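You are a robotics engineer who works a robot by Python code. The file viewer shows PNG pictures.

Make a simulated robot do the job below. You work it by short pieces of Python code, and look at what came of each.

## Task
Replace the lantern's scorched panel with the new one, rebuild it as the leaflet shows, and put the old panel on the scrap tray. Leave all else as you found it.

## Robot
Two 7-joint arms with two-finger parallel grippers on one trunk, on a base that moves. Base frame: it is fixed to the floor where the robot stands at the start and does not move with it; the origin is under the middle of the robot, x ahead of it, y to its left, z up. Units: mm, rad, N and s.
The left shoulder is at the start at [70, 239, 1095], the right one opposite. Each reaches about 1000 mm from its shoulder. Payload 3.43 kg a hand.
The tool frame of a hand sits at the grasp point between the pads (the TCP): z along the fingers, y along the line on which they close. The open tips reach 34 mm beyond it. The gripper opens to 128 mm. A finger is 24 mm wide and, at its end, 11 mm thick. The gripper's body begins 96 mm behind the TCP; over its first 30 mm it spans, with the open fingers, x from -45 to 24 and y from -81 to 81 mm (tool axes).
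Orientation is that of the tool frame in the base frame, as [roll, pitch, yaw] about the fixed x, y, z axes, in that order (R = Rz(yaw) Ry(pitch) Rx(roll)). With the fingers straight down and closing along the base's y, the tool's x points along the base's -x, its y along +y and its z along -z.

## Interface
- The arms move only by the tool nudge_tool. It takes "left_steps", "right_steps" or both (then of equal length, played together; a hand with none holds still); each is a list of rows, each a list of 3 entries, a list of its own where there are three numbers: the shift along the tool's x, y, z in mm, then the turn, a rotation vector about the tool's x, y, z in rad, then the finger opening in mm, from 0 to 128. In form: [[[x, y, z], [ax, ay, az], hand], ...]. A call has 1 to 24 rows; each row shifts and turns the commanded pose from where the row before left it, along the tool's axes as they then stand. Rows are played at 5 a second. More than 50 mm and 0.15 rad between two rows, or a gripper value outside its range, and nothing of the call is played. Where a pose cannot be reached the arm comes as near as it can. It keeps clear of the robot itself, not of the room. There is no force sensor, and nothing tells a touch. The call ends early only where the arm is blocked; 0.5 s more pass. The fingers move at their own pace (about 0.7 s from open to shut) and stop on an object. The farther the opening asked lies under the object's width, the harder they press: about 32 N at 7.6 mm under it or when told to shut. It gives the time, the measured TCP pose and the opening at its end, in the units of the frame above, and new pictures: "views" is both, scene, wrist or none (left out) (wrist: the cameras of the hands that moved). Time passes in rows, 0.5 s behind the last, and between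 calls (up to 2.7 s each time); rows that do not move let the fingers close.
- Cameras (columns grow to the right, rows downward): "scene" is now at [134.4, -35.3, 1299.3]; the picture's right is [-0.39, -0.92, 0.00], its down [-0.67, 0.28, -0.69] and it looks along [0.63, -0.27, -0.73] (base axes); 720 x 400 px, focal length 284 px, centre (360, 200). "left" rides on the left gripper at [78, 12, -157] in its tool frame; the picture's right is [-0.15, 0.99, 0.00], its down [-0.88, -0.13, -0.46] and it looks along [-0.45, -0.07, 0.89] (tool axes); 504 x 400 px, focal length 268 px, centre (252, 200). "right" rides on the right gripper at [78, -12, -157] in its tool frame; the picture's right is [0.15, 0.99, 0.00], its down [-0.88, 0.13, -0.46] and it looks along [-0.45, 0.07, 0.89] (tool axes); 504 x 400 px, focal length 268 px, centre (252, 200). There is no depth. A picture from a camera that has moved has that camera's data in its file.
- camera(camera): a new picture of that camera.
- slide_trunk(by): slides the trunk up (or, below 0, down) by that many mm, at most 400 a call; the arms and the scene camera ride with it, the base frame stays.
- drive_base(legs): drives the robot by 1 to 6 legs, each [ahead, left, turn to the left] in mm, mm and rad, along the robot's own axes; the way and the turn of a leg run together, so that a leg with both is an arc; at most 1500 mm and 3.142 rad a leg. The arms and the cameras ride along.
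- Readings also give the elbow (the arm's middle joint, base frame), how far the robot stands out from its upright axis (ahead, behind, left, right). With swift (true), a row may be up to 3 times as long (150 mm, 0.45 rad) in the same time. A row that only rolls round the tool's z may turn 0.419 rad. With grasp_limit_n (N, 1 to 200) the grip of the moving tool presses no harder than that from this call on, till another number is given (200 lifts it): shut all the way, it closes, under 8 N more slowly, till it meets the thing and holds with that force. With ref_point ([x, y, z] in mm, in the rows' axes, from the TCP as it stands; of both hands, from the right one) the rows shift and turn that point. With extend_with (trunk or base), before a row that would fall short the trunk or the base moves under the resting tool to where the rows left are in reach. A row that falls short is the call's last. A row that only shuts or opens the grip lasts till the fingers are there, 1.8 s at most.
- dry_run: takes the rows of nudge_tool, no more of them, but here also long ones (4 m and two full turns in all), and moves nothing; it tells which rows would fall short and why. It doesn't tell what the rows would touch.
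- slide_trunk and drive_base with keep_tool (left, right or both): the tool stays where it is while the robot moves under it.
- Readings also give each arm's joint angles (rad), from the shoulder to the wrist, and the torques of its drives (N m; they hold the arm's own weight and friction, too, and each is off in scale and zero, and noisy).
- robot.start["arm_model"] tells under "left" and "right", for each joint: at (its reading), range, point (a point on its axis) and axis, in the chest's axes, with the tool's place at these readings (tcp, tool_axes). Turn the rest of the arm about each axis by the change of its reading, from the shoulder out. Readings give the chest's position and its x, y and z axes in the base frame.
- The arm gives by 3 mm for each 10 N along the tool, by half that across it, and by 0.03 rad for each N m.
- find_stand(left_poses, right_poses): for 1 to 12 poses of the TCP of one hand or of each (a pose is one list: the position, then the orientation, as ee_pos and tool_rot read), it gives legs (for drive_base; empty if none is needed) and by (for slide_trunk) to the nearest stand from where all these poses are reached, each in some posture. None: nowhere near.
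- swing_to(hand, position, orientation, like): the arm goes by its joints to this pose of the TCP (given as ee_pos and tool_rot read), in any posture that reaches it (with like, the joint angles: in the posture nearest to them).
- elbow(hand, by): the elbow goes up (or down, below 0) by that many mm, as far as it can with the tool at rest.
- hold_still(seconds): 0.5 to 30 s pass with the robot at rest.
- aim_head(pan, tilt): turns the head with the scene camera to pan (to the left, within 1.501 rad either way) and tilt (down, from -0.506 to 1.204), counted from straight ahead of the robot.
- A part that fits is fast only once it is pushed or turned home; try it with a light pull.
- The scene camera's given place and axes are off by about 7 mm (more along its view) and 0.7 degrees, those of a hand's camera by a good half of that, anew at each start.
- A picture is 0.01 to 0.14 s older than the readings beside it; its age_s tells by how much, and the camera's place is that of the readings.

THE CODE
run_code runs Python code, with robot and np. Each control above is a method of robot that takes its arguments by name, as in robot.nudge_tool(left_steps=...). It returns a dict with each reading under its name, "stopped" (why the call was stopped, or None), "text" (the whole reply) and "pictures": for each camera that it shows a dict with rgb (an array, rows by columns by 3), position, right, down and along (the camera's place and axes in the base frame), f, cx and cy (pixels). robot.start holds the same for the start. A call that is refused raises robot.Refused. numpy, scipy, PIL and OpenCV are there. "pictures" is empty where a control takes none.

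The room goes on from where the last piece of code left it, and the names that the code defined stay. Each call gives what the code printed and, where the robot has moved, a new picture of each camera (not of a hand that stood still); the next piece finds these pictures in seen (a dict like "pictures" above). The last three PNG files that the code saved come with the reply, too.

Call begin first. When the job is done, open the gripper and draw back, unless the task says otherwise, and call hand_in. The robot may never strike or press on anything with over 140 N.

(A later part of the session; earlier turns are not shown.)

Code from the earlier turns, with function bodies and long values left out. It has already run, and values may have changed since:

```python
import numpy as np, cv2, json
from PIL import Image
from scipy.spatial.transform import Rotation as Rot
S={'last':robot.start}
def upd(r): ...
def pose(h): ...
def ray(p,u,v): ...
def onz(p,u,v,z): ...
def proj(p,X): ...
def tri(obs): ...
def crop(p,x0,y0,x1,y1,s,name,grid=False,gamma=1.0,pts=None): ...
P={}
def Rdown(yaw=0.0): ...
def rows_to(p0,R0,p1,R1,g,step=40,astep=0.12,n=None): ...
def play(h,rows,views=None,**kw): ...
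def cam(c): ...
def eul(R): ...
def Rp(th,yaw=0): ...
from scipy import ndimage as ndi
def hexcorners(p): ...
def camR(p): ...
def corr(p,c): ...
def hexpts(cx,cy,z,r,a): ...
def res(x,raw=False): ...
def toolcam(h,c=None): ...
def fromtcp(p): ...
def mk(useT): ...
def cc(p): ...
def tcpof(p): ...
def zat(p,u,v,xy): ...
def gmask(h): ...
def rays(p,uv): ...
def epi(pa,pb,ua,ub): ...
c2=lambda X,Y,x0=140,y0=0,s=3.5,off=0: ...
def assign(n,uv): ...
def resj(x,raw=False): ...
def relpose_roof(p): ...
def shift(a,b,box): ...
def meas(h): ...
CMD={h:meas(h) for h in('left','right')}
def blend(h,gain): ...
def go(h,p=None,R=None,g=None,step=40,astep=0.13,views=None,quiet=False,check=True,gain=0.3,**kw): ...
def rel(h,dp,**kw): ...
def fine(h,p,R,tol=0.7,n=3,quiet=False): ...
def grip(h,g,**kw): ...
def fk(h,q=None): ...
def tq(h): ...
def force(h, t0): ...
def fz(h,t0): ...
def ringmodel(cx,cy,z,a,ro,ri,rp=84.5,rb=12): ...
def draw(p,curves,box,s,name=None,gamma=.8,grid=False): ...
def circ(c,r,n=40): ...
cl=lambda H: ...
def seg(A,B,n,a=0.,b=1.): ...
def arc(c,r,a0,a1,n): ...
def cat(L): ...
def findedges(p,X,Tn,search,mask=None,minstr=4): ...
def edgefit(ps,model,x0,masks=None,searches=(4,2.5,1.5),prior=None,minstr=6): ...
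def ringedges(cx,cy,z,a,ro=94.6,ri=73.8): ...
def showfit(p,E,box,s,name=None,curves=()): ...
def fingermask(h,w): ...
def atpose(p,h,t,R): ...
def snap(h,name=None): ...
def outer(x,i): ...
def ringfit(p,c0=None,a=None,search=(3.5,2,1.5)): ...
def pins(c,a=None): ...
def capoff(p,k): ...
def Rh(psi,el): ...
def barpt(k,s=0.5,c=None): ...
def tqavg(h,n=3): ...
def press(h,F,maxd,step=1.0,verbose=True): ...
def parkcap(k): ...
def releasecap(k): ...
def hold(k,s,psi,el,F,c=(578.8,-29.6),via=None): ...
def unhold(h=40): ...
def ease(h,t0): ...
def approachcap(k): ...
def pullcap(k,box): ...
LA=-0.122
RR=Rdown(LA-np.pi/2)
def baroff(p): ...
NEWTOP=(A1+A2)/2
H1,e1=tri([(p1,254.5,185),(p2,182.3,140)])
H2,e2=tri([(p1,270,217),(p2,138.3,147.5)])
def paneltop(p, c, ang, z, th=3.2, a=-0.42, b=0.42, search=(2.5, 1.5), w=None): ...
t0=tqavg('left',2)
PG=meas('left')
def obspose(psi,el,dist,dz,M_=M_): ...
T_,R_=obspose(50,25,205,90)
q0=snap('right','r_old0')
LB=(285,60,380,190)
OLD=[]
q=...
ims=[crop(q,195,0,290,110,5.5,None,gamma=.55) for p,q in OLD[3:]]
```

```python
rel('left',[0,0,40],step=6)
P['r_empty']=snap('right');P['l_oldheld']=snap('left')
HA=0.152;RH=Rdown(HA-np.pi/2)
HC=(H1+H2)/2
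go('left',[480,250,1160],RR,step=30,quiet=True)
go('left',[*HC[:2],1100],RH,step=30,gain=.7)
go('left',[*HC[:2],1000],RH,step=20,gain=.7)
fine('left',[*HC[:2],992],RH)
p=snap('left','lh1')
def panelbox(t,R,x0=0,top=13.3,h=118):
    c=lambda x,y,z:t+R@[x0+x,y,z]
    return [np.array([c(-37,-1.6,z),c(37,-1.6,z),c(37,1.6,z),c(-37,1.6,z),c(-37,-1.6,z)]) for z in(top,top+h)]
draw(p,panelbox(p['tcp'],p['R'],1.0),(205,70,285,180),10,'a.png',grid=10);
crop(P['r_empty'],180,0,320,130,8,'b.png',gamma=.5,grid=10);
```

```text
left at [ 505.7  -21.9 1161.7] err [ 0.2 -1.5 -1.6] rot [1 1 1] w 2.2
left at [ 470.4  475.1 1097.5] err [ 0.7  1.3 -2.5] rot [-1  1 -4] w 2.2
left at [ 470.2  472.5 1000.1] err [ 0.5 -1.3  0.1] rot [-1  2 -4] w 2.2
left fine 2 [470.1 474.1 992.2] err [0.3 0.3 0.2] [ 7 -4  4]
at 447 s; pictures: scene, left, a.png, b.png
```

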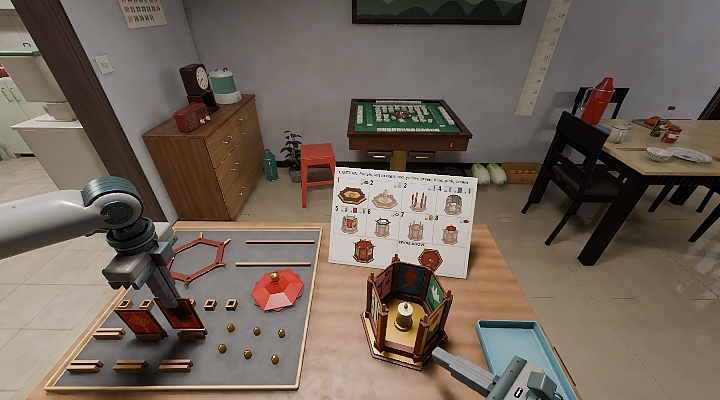

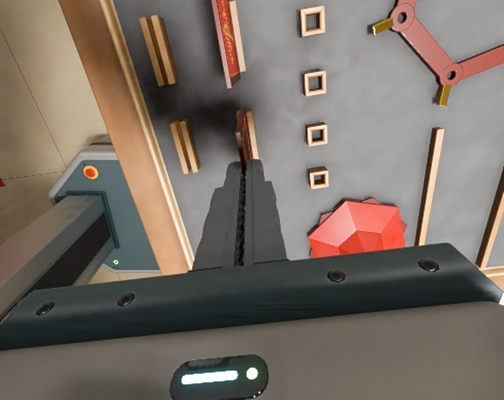

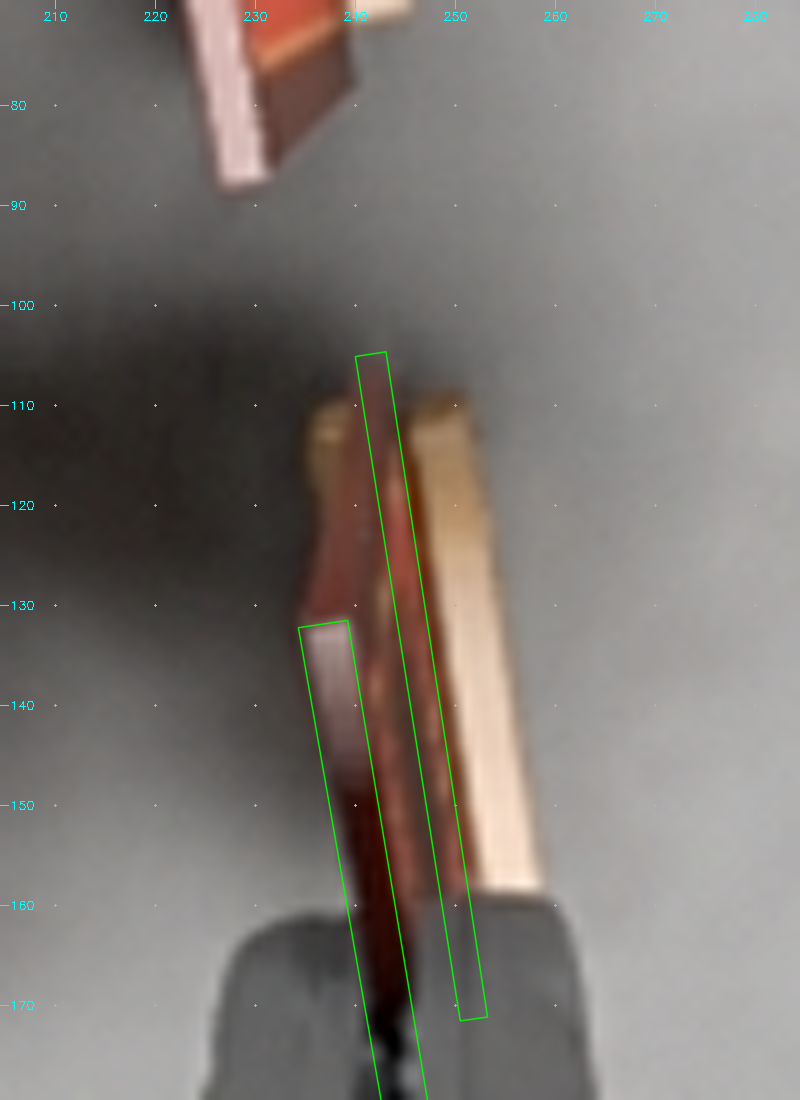

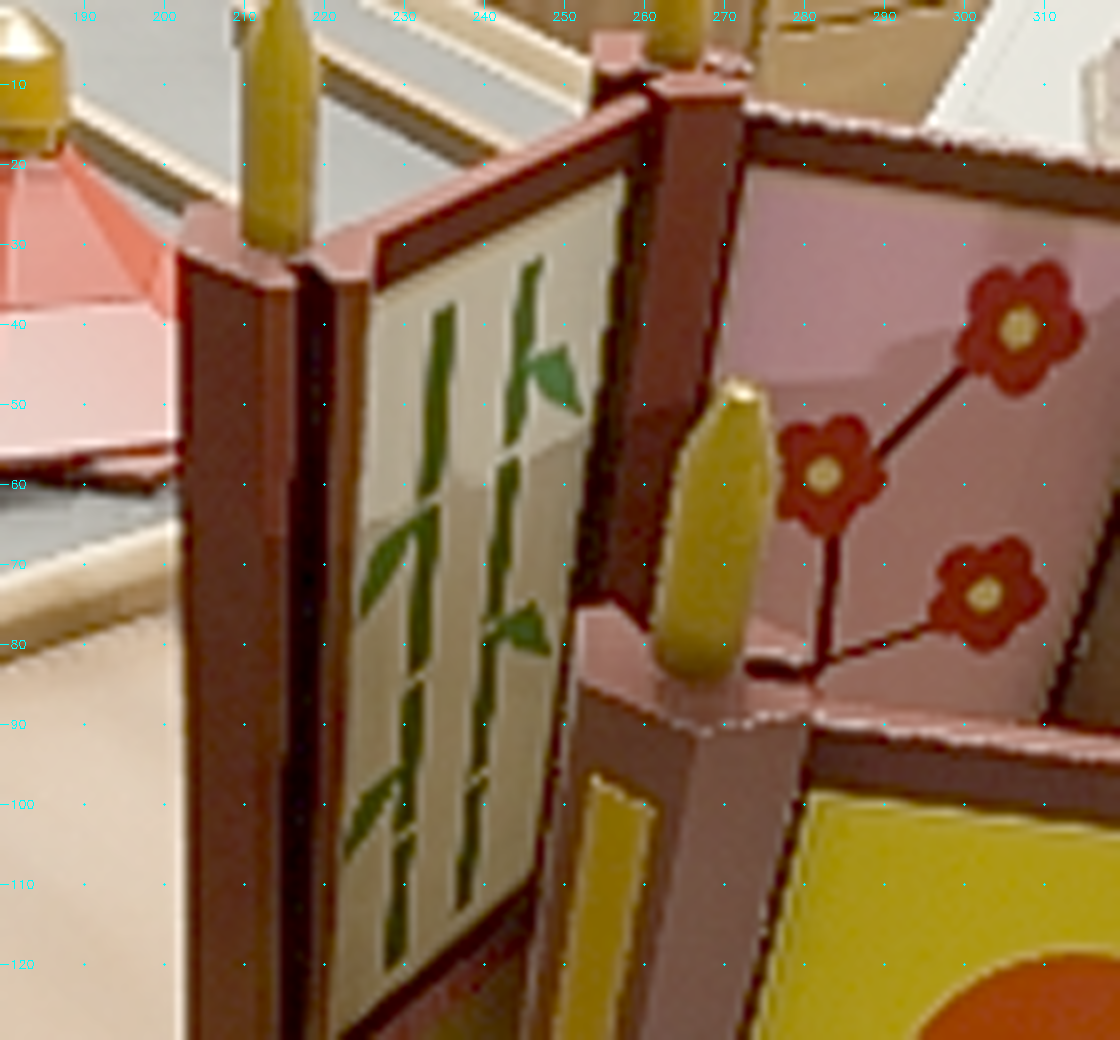

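```python
rel('left',[0,0,-6],step=3,quiet=True)
t0,f=press('left',3,34,step=1.5)
p=snap('left');draw(p,panelbox(p['tcp'],p['R'],1.0),(205,70,285,180),8,'a.png',grid=10);
```

```text
[(984.7, 984.6, 0.6), (983.2, 982.9, 1.3), (981.7, 980.7, -0.1), (980.2, 980.7, 0.1), (978.7, 978.5, 0.6), (977.2, 976.1, -1.0), (975.7, 975.9, -0.2), (974.2, 973.2, 1.0), (972.7, 972.3, 0.7), (971.2, 971.5, 0.1), (969.7, 968.4, 0.3), (968.2, 969.2, 0.5), (966.7, 966.0, 0.9), (965.2, 966.0, 0.6), (963.7, 962.9, 0.6), (962.2, 961.2, 2.0), (960.7, 960.6, 0.1), (959.2, 958.8, 0.3), (957.7, 958.1, 0.6), (956.2, 958.0, 4.0)] [0.201 1.283 3.923]
at 459 s; pictures: scene, left, a.png
```

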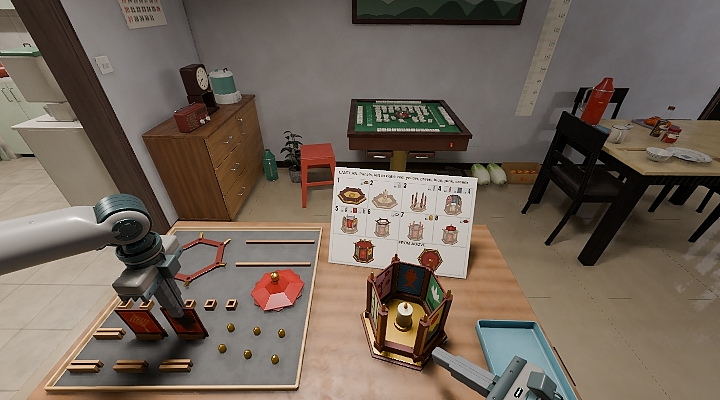

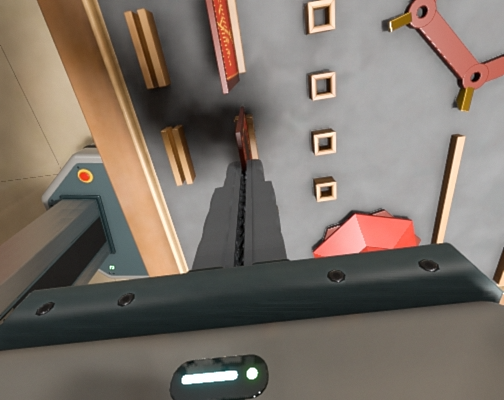

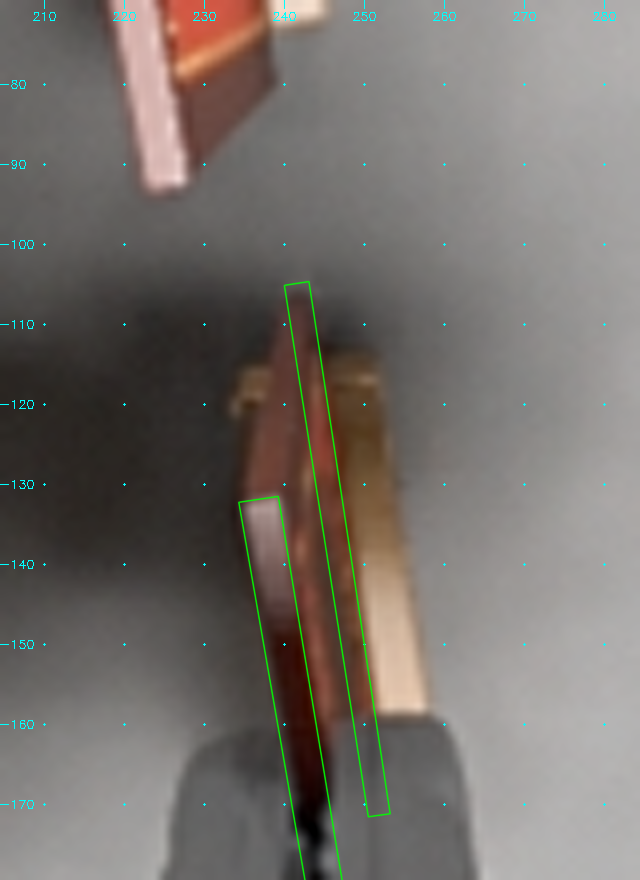

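```python
rel('left',[0,0,1.5],quiet=True)
OLDPARK=meas('left');print(OLDPARK[0])
grip('left',36)
P['l_oldpark']=snap('left')
rel('left',[0,0,50],step=10,quiet=True)
un=np.array([-np.sin(HA),np.cos(HA),0])
NC=HC+un*((NEWTOP-HC)@un);print(NC,NEWTOP)
go('left',[*NC[:2],1010],RH,step=25,gain=.7)
p0=snap('left','ln0')
go('left',[*NC[:2],958.5],RH,step=10,gain=.7)
p=snap('left','ln1')
C,a,E=paneltop(p,NEWTOP,HA,945,search=(4,2.5,1.5))
a1=draw(p,panelbox(p['tcp'],p['R'],1.0),(205,90,285,230),7,None,grid=10)
a0=draw(p0,panelbox(p['tcp'],p['R'],1.0),(205,90,285,230),7,None,grid=10)
Image.fromarray(np.hstack([a0,a1])).save('a.png')
```

```text
[468.144 475.71  957.693]
left width 35.9 pos [469.0, 476.5, 958.0]
[454.712 572.001 848.12 ] [450.269 571.321 940.453]
left at [ 453.7  572.6 1009.4] err [-1.   0.6 -0.6] rot [-4  2 -6] w 35.9
left at [455.3 572.6 958. ] err [ 0.6  0.6 -0.5] rot [-3  3  5] w 35.9
top edge [451.53 571.52 945.  ] ang 0.154 e 0.15 48 in tool [-0.47 -3.82 13.  ] rel ang -0.0027
at 465 s; pictures: scene, left, a.png
```

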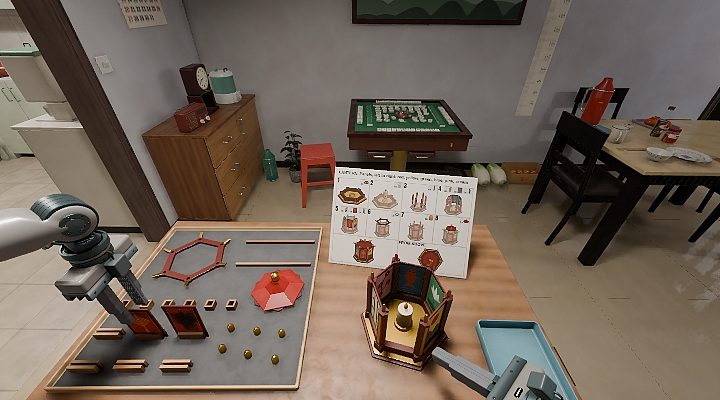

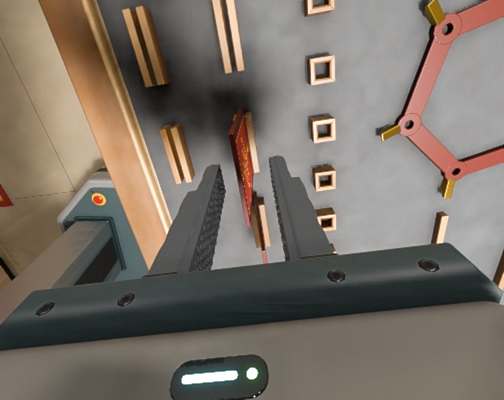

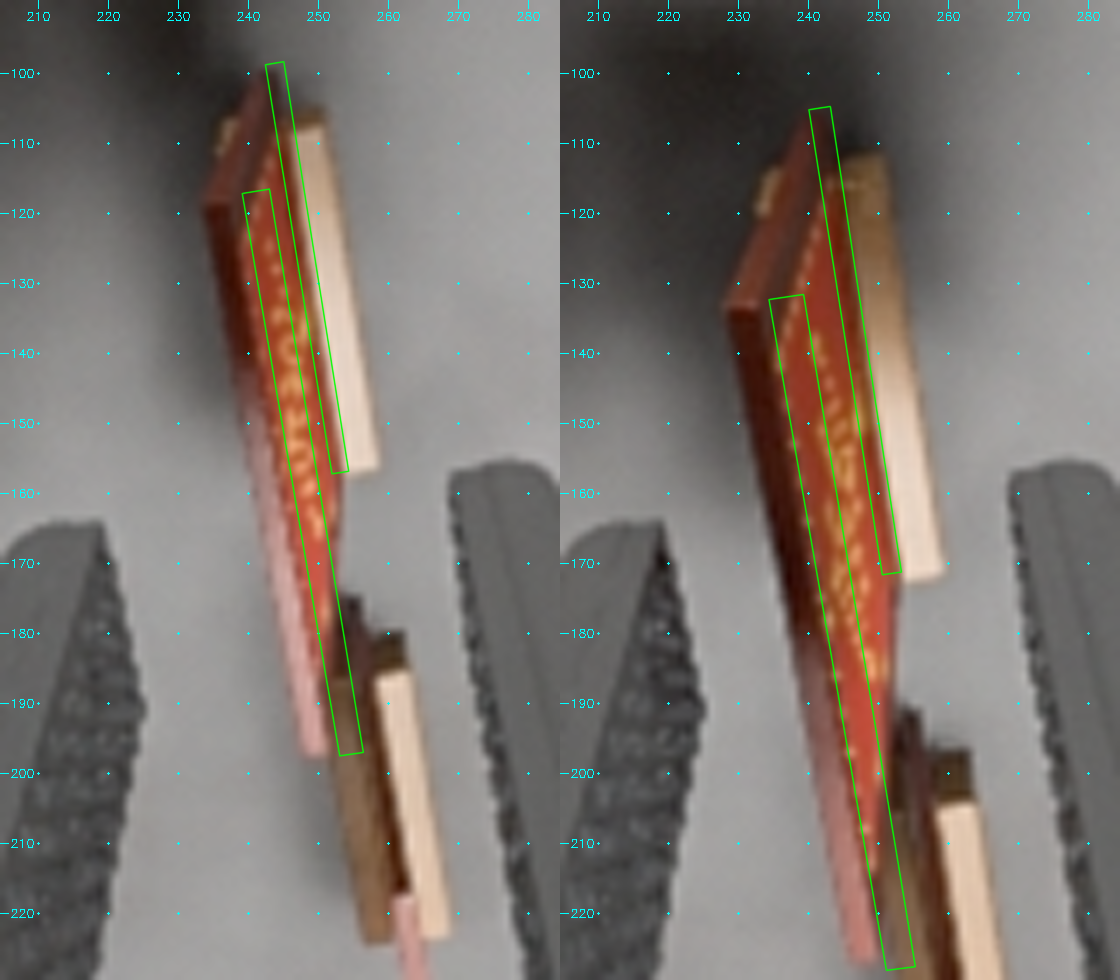

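```python
grip('left',0,grasp_limit_n=25)
NG=meas('left');print(NG[0],Rot.from_matrix(NG[1]@RH.T).as_rotvec())
pg=snap('left','l_newg')
t0=tq('left')
rel('left',[0,0,30],step=4);print(force('left',t0))
go('left',[*NC[:2],1160],RH,step=30)
go('left',[480,250,1165],RR,step=30,quiet=True)
Rt=PG[1]
go('left',[505.6,-21.2,1165],RR,step=30,gain=.7)
go('left',[505.6,-21.2,1143],RR,step=10,gain=.7)
p=snap('left','ln2');q=snap('right','rn2')
Image.fromarray(np.hstack([draw(P['l_oldheld'],panelbox(P['l_oldheld']['tcp'],P['l_oldheld']['R'],1.0),(220,75,270,175),8),draw(p,panelbox(p['tcp'],p['R'],1.0),(220,75,270,175),8),crop(q,190,0,290,100,8,None,gamma=.55)])).save('a.png')
```

```text
left width 1.9 pos [455.5, 572.7, 958.7]
[455.185 572.275 958.662] [-0.007  0.003  0.004]
left at [454.8 571.9 987.3] err [-0.3 -0.5 -0.8] rot [-5  2  1] w 1.9
[ 0.154  0.164 -0.655]
left at [ 454.1  572.2 1160. ] err [-0.6  0.2 -0. ] rot [2 5 3] w 1.9
left at [ 505.9  -22.3 1164.9] err [ 0.3 -1.1 -0.1] rot [2 1 0] w 1.9
left at [ 504.8  -20.3 1143.2] err [-0.8  0.9  0.2] rot [2 1 0] w 1.9
at 478 s; pictures: scene, left, a.png
```

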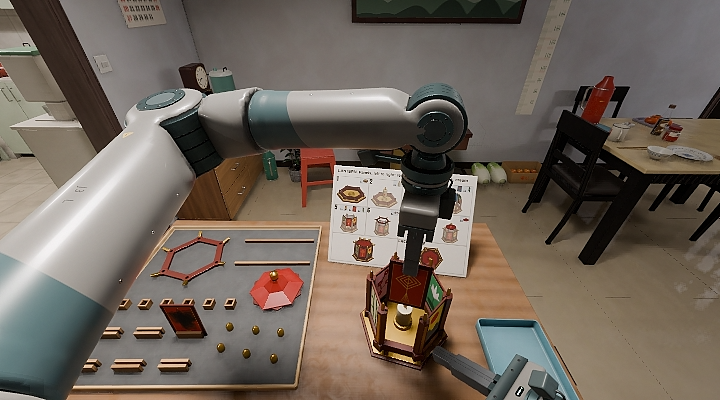

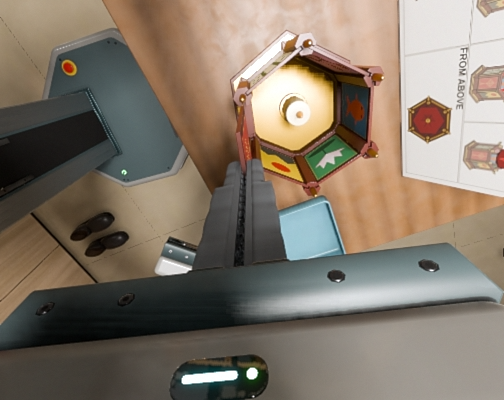

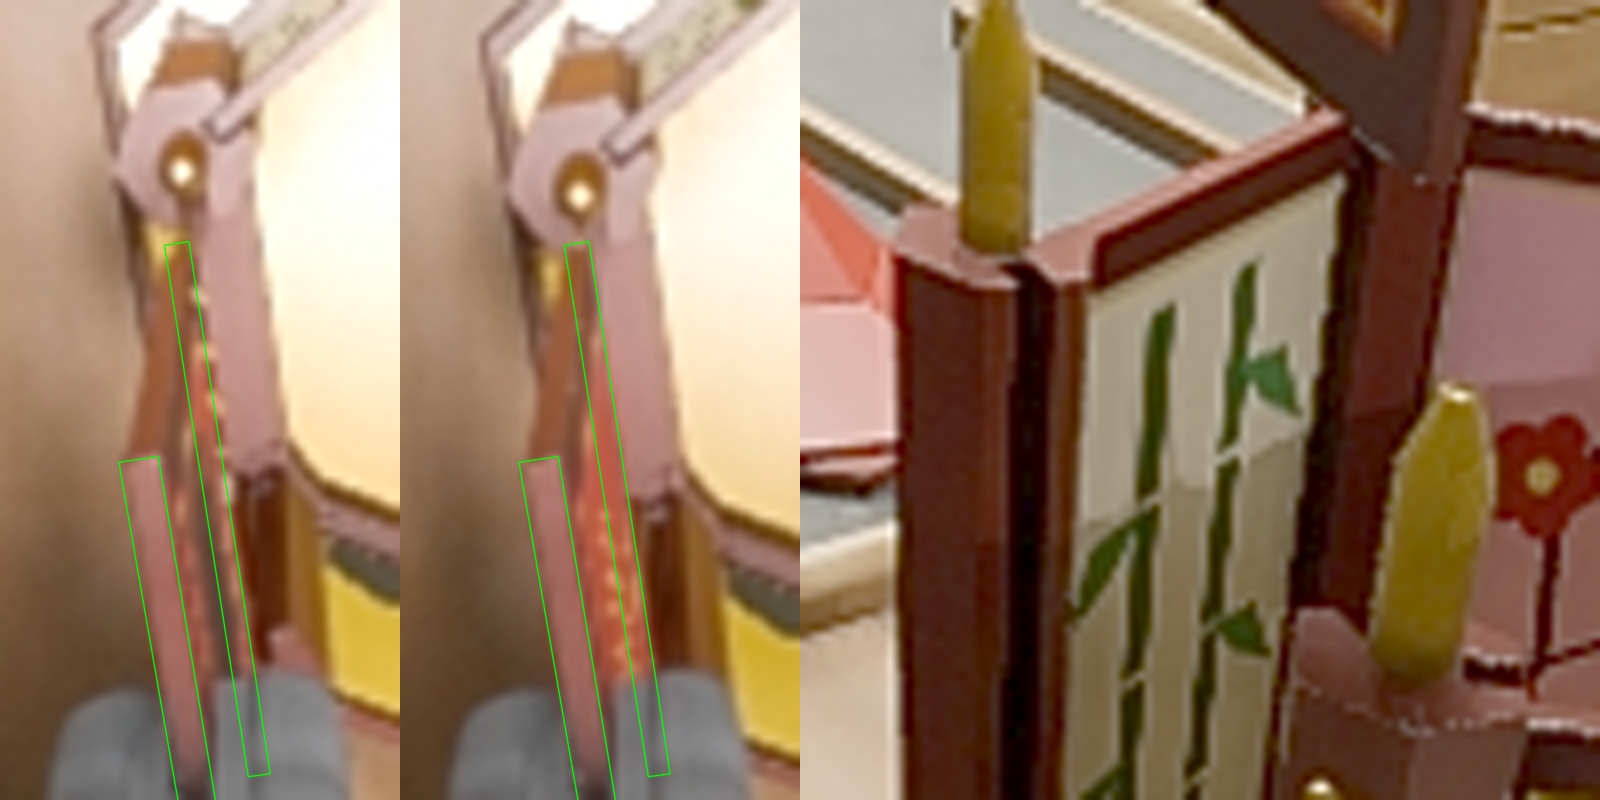

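```python
RN=Rot.from_rotvec([-0.004,0.002,0.0]).as_matrix()@RR
go('left',[505.3,-21.0,1138],RN,step=5,gain=0.5)
t0=tqavg('left',2)
for i in range(5):
    rel('left',[0,0,-4],step=2,quiet=True);f=force('left',t0);print(pose('left')[0],f.round(1))
    if f[2]>2.5:break
nrm=np.array([np.cos(LA),np.sin(LA),0]);ual=np.array([-np.sin(LA),np.cos(LA),0]);G0=np.array([505.4,-20.3,979.5])
def rectify(q,off=-1.6,z0=-20,z1=45,s=8):
    a=np.arange(45,-45,-1/s);z=np.arange(z1,z0,-1/s)
    X=G0+off*nrm+a[None,:,None]*ual+z[:,None,None]*np.array([0,0,1.])
    uv=proj(q,X).astype(np.float32)
    im=(255*(q['rgb']/255.)**.6).astype(np.uint8)
    return cv2.remap(im,uv[...,0],uv[...,1],cv2.INTER_CUBIC)
def same(q,ref):
    r=dict(ref);r['rgb']=q['rgb'];return r
def compare(i):
    p=snap('left');q=snap('right');po,qo=OLD[i]
    print('now',p['tcp'].round(1),(Rot.from_matrix(p['R']@RR.T).as_rotvec()*1000).round(),'old',po['tcp'].round(1))
    sl=shift(qo,q,(285,60,380,190))[0]
    q2=same(q,OLD[4][1]);q2['cx']=q2['cx']+sl[0];q2['cy']=q2['cy']+sl[1]
    A=rectify(same(qo,OLD[4][1]));B=rectify(q2)
    print('right cam lantern shift',sl.round(2),'left cam shift at post2',shift(po,p,(230,78,262,102))[0].round(2),'posts far',shift(po,p,(300,180,335,208))[0].round(2),shift(po,p,(370,60,400,170))[0].round(2))
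    Image.fromarray(np.hstack([A,B])).save('a.png')
    Image.fromarray(np.hstack([crop(po,225,85,265,150,14,None,gamma=.8),crop(p,225,85,265,150,14,None,gamma=.8)])).save('b.png')
    return p,q,A,B
p,q,A,B=compare(7)
```

```text
left at [ 504.8  -20.9 1138.4] err [-0.5  0.1  0.4] rot [-3 -1 -1] w 1.9
[ 506.4  -20.3 1133.9] [ 0.6 -0.   0.3]
[ 506.2  -23.2 1129.1] [0.3 0.6 0.6]
[ 506.3  -20.  1126.1] [-0.1  0.6  0.6]
[ 505.   -21.4 1121.4] [-0.   0.4  0.6]
[ 505.2  -21.3 1119.1] [0.2 0.2 0.6]
now [ 504.9  -21.4 1119.1] [-7.  1. -1.] old [ 505.9  -21.7 1118. ]
right cam lantern shift [-0.13  0.  ] left cam shift at post2 [-0.78 -0.89] posts far [-0.5  -1.01] [-0.39 -0.85]
at 483 s; pictures: scene, left, a.png, b.png
```

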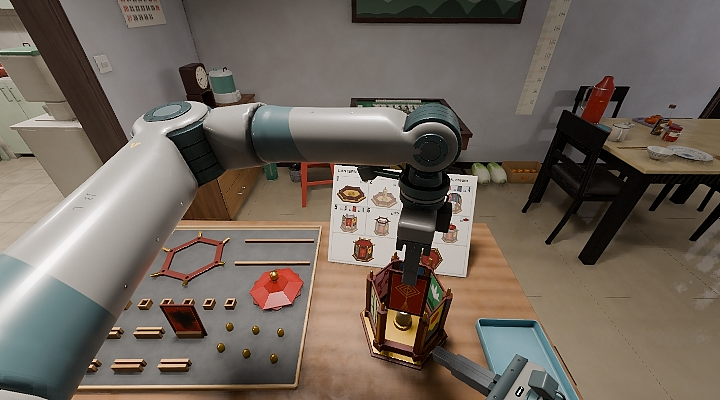

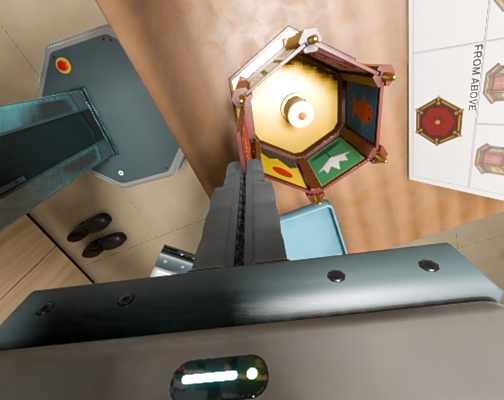

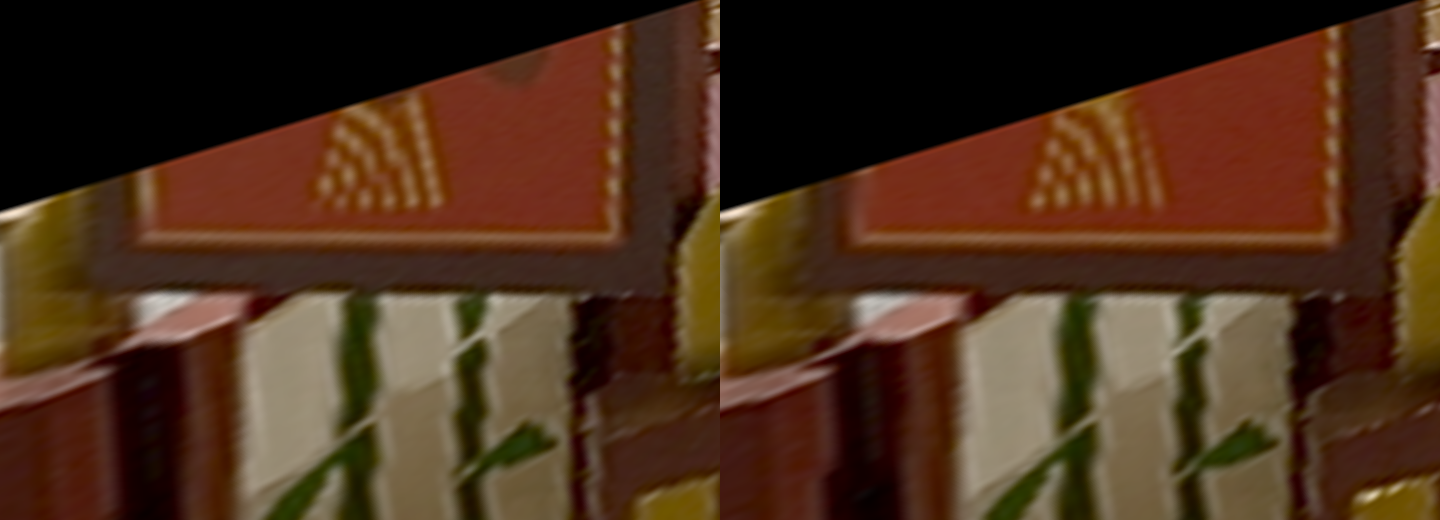

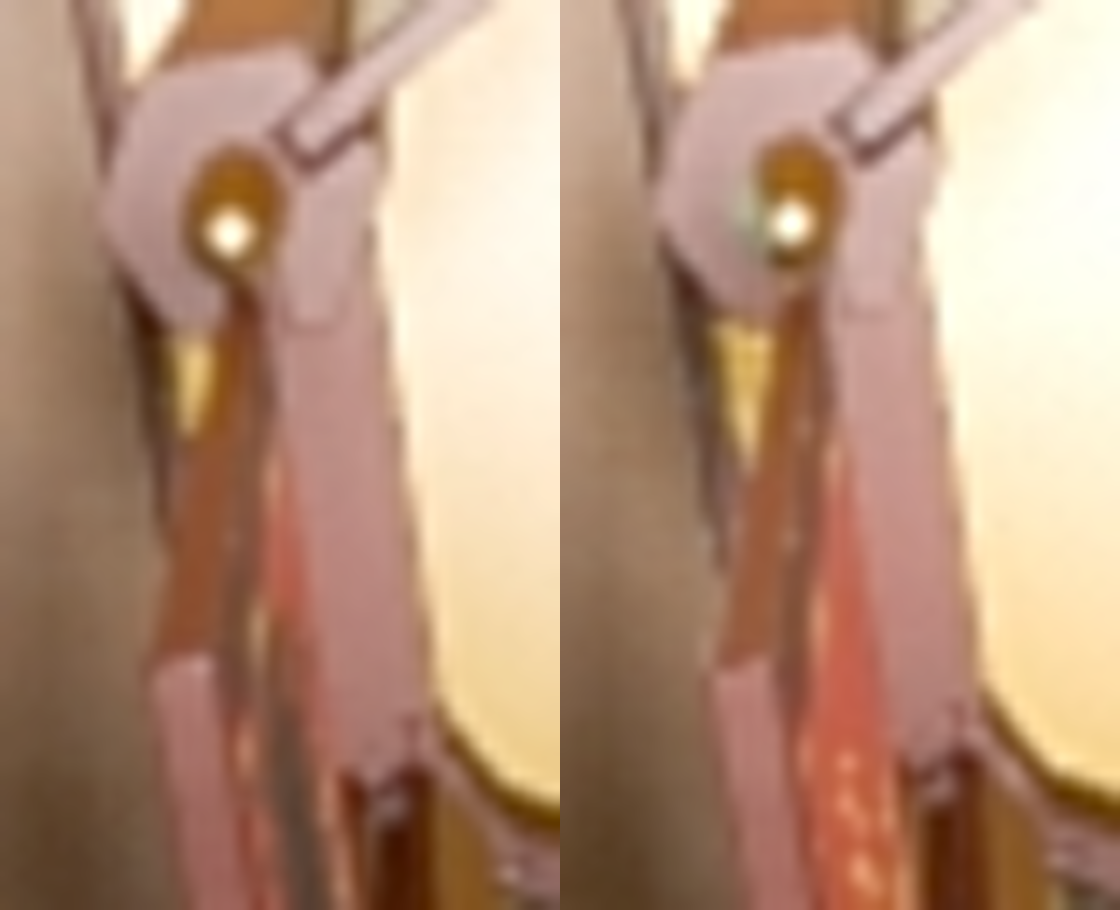

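```python
def goldpos(q):
    sl=shift(OLD[4][1],q,(285,60,380,190))[0]
    q2=same(q,OLD[4][1]);q2['cx']=q2['cx']+sl[0];q2['cy']=q2['cy']+sl[1]
    A=rectify(q2).astype(float);g=A[...,1]
    row=g[:,200:300].mean(1)[100:];rd=A[...,0][:,200:300].mean(1)[100:]
    sc=ndi.gaussian_filter1d(row,3)-ndi.gaussian_filter1d(row,10);sc[rd<row*1.25]=0
    yb=100+np.argmax(sc)
    col=g[max(yb-70,0):yb-15].mean(0);c=ndi.gaussian_filter1d(col,3)-ndi.gaussian_filter1d(col,12)
    return round(45-(570+np.argmax(c[570:650]))/8,2),round(45-(120+np.argmax(c[120:190]))/8,2),round(45-yb/8,1)
for i in range(2,9):print(i,goldpos(OLD[i][1]))
print('new',goldpos(q))
t0=tqavg('left',2)
for i in range(14):
    rel('left',[0,0,-1.0],quiet=True);f=force('left',t0);q=snap('right');print(pose('left')[0],f.round(1),goldpos(q))
    if f[2]>2.8:break
p,q,A,B=compare(4)
```

```text
2 (np.float64(-31.5), np.float64(26.88), np.float64(-4.6))
3 (np.float64(-30.88), np.float64(27.38), np.float64(-0.2))
4 (np.float64(-31.5), np.float64(27.25), np.float64(3.1))
5 (np.float64(-30.75), np.float64(27.88), np.float64(7.2))
6 (np.float64(-32.0), np.float64(26.38), np.float64(11.6))
7 (np.float64(-31.62), np.float64(26.75), np.float64(15.5))
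8 (np.float64(-31.25), np.float64(26.62), np.float64(10.8))
new (np.float64(-31.38), np.float64(27.38), np.float64(15.2))
[ 507.1  -21.1 1116.9] [-0.   0.4  1.1] (np.float64(-32.12), np.float64(26.5), np.float64(14.6))
[ 505.3  -23.1 1117. ] [-0.3  0.2  0.7] (np.float64(-32.5), np.float64(26.38), np.float64(13.8))
[ 506.1  -21.6 1115.2] [-0.1  0.3  0.4] (np.float64(-32.25), np.float64(26.38), np.float64(11.9))
[ 506.   -21.1 1113.8] [-0.3  0.5  0.6] (np.float64(-32.62), np.float64(26.12), np.float64(11.0))
[ 506.   -21.1 1113.7] [0.5 0.2 0.9] (np.float64(-32.75), np.float64(26.0), np.float64(10.9))
[ 505.9  -21.1 1111.6] [0.2 0.2 1. ] (np.float64(-32.0), np.float64(26.5), np.float64(8.9))
[ 506.   -21.3 1111.3] [0.1 0.2 0.5] (np.float64(-32.25), np.float64(26.12), np.float64(7.9))
[ 506.1  -21.3 1111.2] [ 0.2 -0.2  0.3] (np.float64(-32.38), np.float64(26.0), np.float64(7.9))
[ 506.3  -21.4 1110.9] [-0.4  0.6  1.2] (np.float64(-32.62), np.float64(25.88), np.float64(7.1))
[ 505.5  -22.1 1109.2] [-0.1  0.5  1. ] (np.float64(-33.0), np.float64(25.75), np.float64(6.2))
[ 504.8  -19.7 1108.1] [-0.2  0.   2.1] (np.float64(-32.25), np.float64(26.12), np.float64(5.1))
[ 506.4  -21.4 1105.7] [-0.1  0.4  1. ] (np.float64(-32.62), np.float64(25.62), np.float64(3.5))
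[ 507.   -21.5 1105.8] [-0.2  0.4  1.3] (np.float64(-32.88), np.float64(25.5), np.float64(2.6))
[ 504.3  -20.7 1103.4] [-0.3  0.4  0.7] (np.float64(-32.12), np.float64(26.88), np.float64(1.4))
now [ 504.   -20.9 1104.2] [-6.  1.  0.] old [ 505.6  -21.3 1106.3]
right cam lantern shift [-0.1  -0.01] left cam shift at post2 [-1.07 -1.04] posts far [-0.56 -0.51] [ 0.06 -0.89]
at 490 s; pictures: scene, left, a.png, b.png
```

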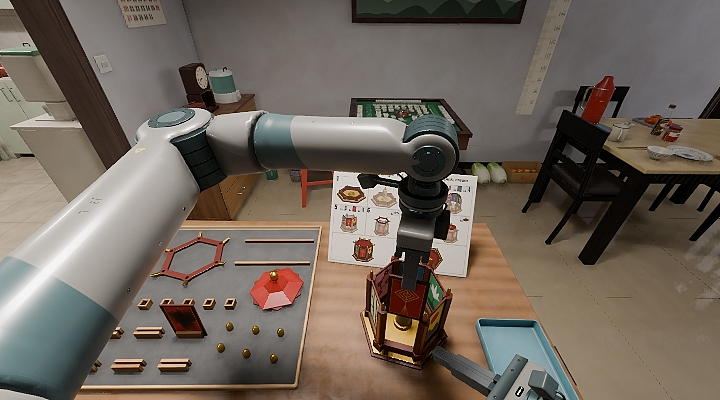

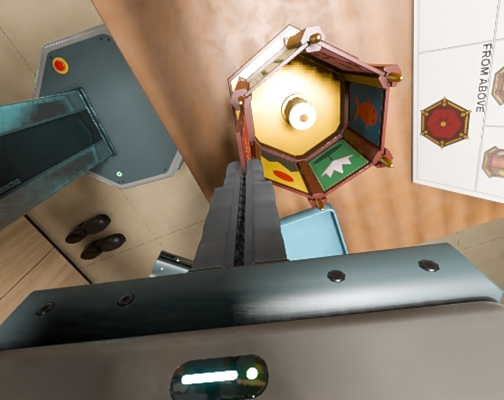

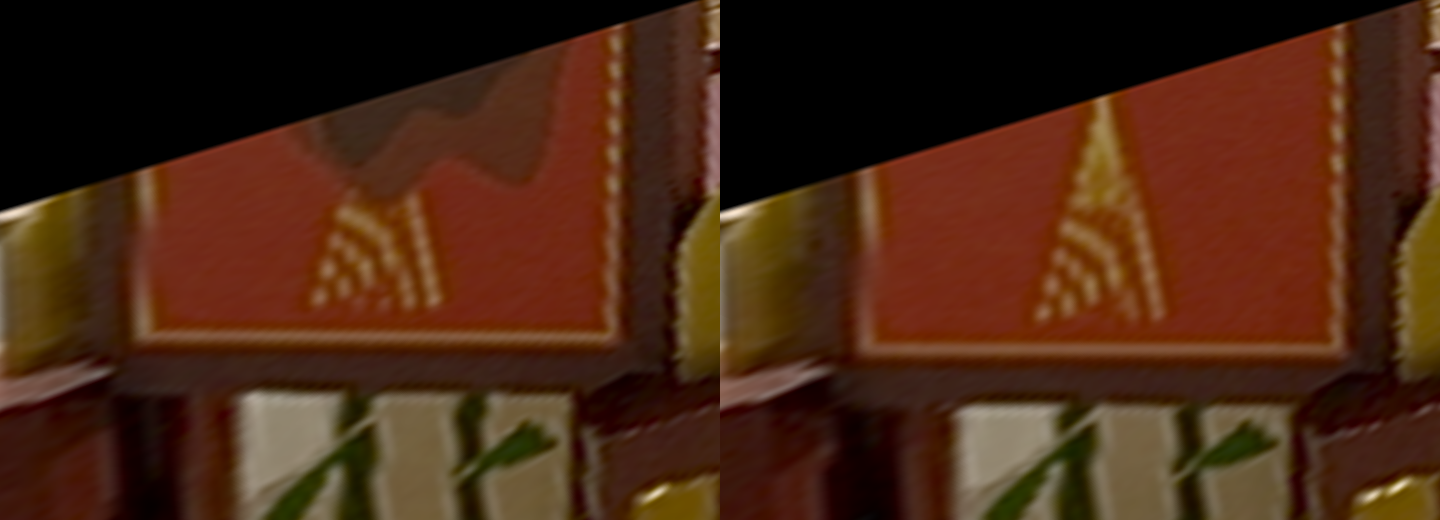

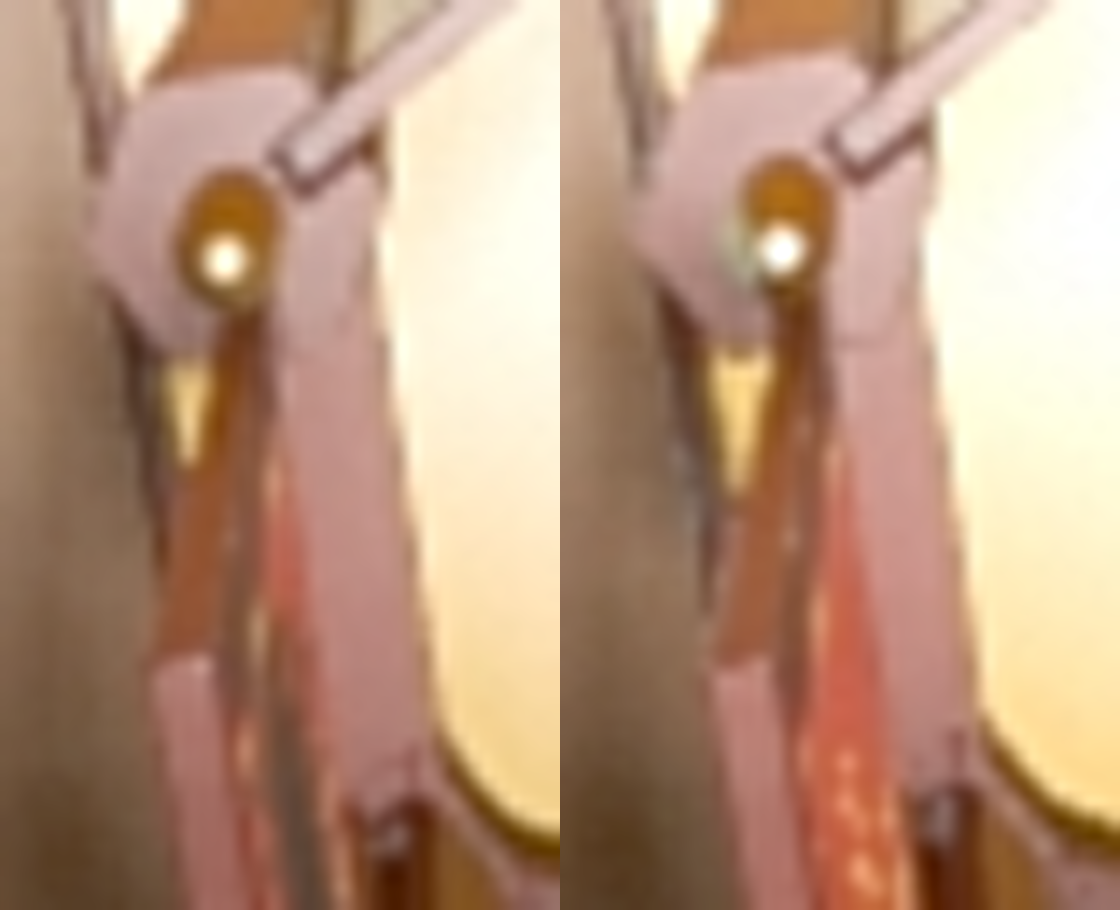

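```python
qr=snap('right')
while CMD['left'][0][2]>998:
    rel('left',[0,0,-min(6,CMD['left'][0][2]-997.5)],step=3,quiet=True);f=force('left',t0);q=snap('right');sh=shift(qr,q,(295,95,380,190))[0]
    print(pose('left')[0],f.round(1),sh.round(1))
    if f[2]>4 or np.abs(sh).max()>1.5:raise RuntimeError('resist')
t1,f=press('left',9,12)
q=snap('right');p=snap('left')
Image.fromarray(np.hstack([crop(P['r_old0'],160,0,400,220,3.5,None,gamma=.7),crop(q,160,0,400,220,3.5,None,gamma=.7)])).save('a.png')
```

```text
[ 505.8  -21.6 1096.7] [-0.1  0.4  1.5] [-0.   0.1]
[ 505.   -20.6 1091.7] [ 0.3 -0.1  0.6] [-0.1 -0.1]
[ 504.6  -21.2 1085.7] [0.4 0.4 1. ] [-0.  -0.1]
[ 505.6  -21.2 1081.4] [0.1 0.4 0.5] [-0.   0.1]
[ 505.5  -21.1 1074.5] [0.3 0.4 0.9] [-0.   0.3]
[ 505.8  -21.9 1068.4] [ 0.2 -0.   1.4] [-0.1  0.3]
[ 505.1  -20.9 1062.3] [0.5 0.3 0.8] [-0.   0.3]
[ 505.8  -22.1 1056.5] [-0.1  0.4  1.5] [-0.   0.3]
[ 505.5  -21.1 1050.2] [ 0.5 -0.   0.5] [0.  0.2]
[ 504.8  -21.3 1043.5] [0.3 0.3 0.6] [0.  0.4]
[ 506.7  -22.  1038.2] [ 0.9  0.4 -0.2] [0.1 0.6]
[ 505.6  -21.5 1032.1] [0.6 0.3 0.5] [-0.   0.2]
[ 506.4  -22.3 1027.1] [ 0.4  0.2 -0.1] [-0.   0.1]
[ 505.8  -21.2 1019.6] [0.7 0.5 1.1] [0.1 0.4]
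[ 506.5  -22.1 1014.9] [ 0.5  0.8 -0. ] [0.2 0.6]
[ 505.7  -22.2 1009.3] [0.6 1.2 0.1] [0.1 0.5]
[ 505.5  -22.6 1002.6] [0.8 1.4 0.6] [0.  0.4]
[504.6 -21.8 997.8] [0.8 1.5 0.6] [0.1 0.5]
[(996.5, 997.4, -0.4), (995.5, 995.3, 0.6), (994.5, 995.1, 1.7), (993.5, 994.1, 0.5), (992.5, 993.2, 0.6), (991.5, 993.1, -0.5), (990.5, 992.9, 2.5), (989.5, 992.8, 3.6), (988.5, 992.7, 4.8), (987.5, 992.8, 7.4), (986.5, 992.7, 9.3)] [-1.083  2.584 10.852]
at 509 s; pictures: scene, left, a.png
```

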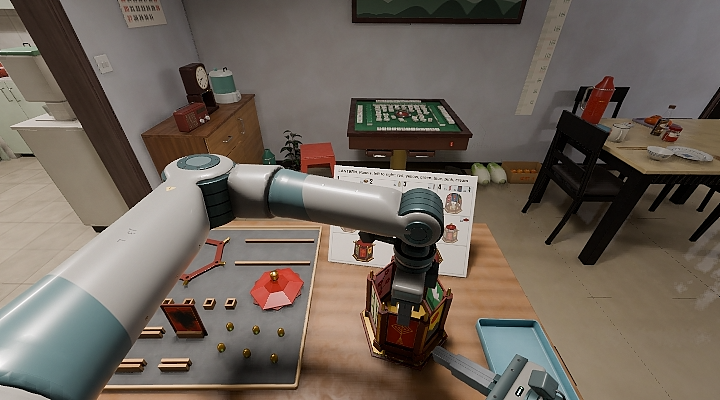

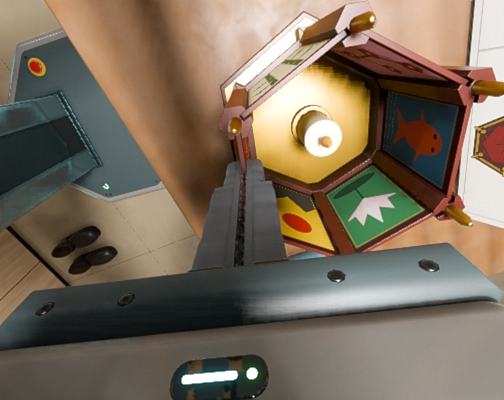

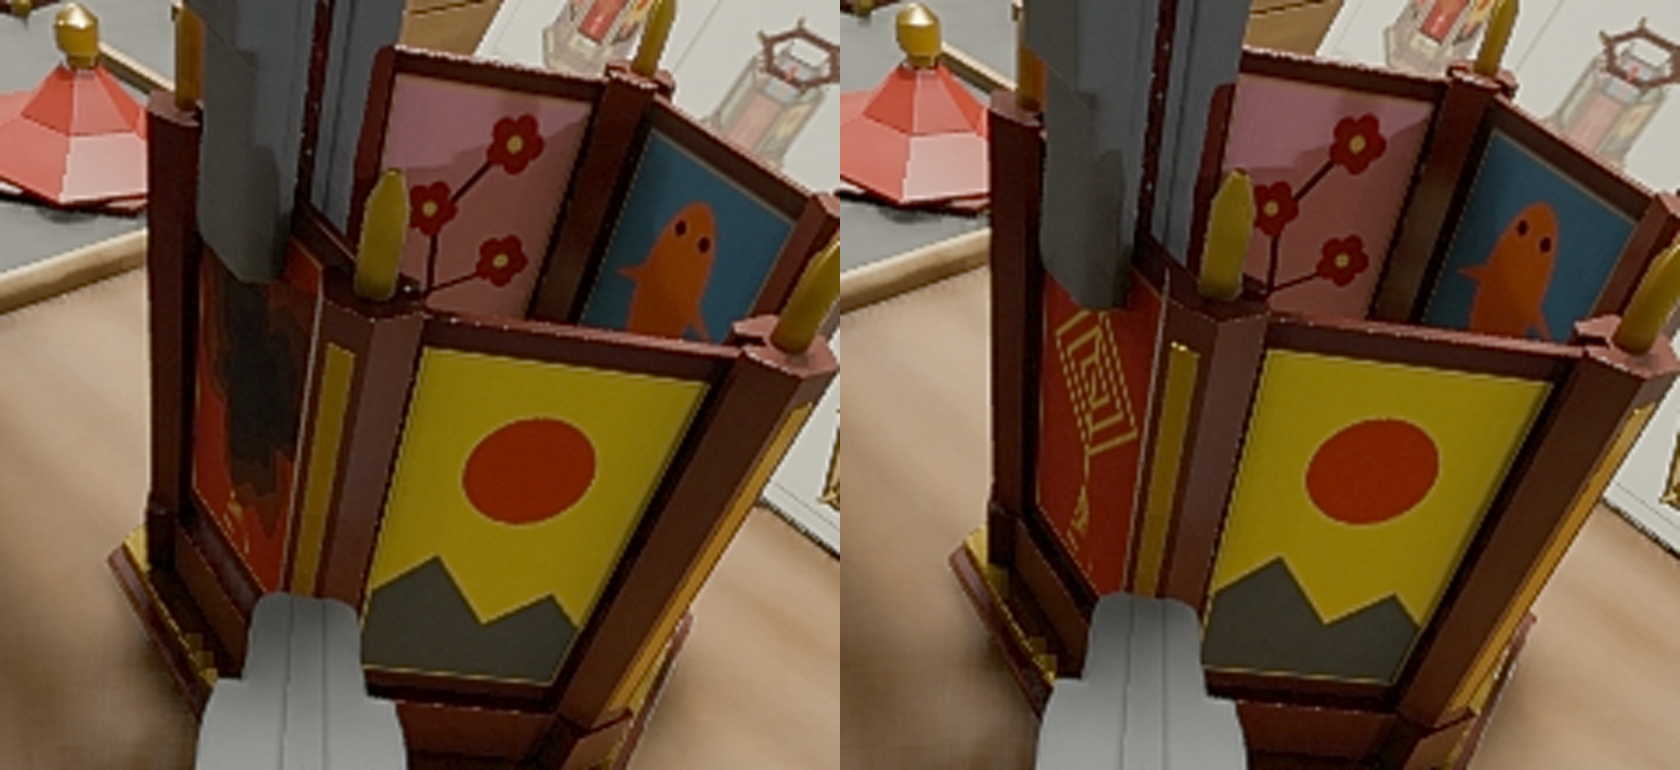

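```python
rel('left',[0,0.6,4.5],step=1.5,quiet=True)
grip('left',24)
rel('left',[0,0,50],step=8,quiet=True)
go('left',[520,-40,1110],RR,g=100,gain=.7)
q=snap('right','r14');p=snap('left','l9')
crop(q,170,0,420,220,5,'a.png',gamma=.55,grid=True)
crop(p,190,10,380,210,5,'b.png',gamma=.8,grid=True);
```

```text
left width 24.5 pos [506.3, -21.7, 990.4]
left at [ 519.2  -41.1 1110.3] err [-0.8 -1.1  0.3] rot [0 2 0] w 100.4
at 513 s; pictures: scene, left, a.png, b.png
```

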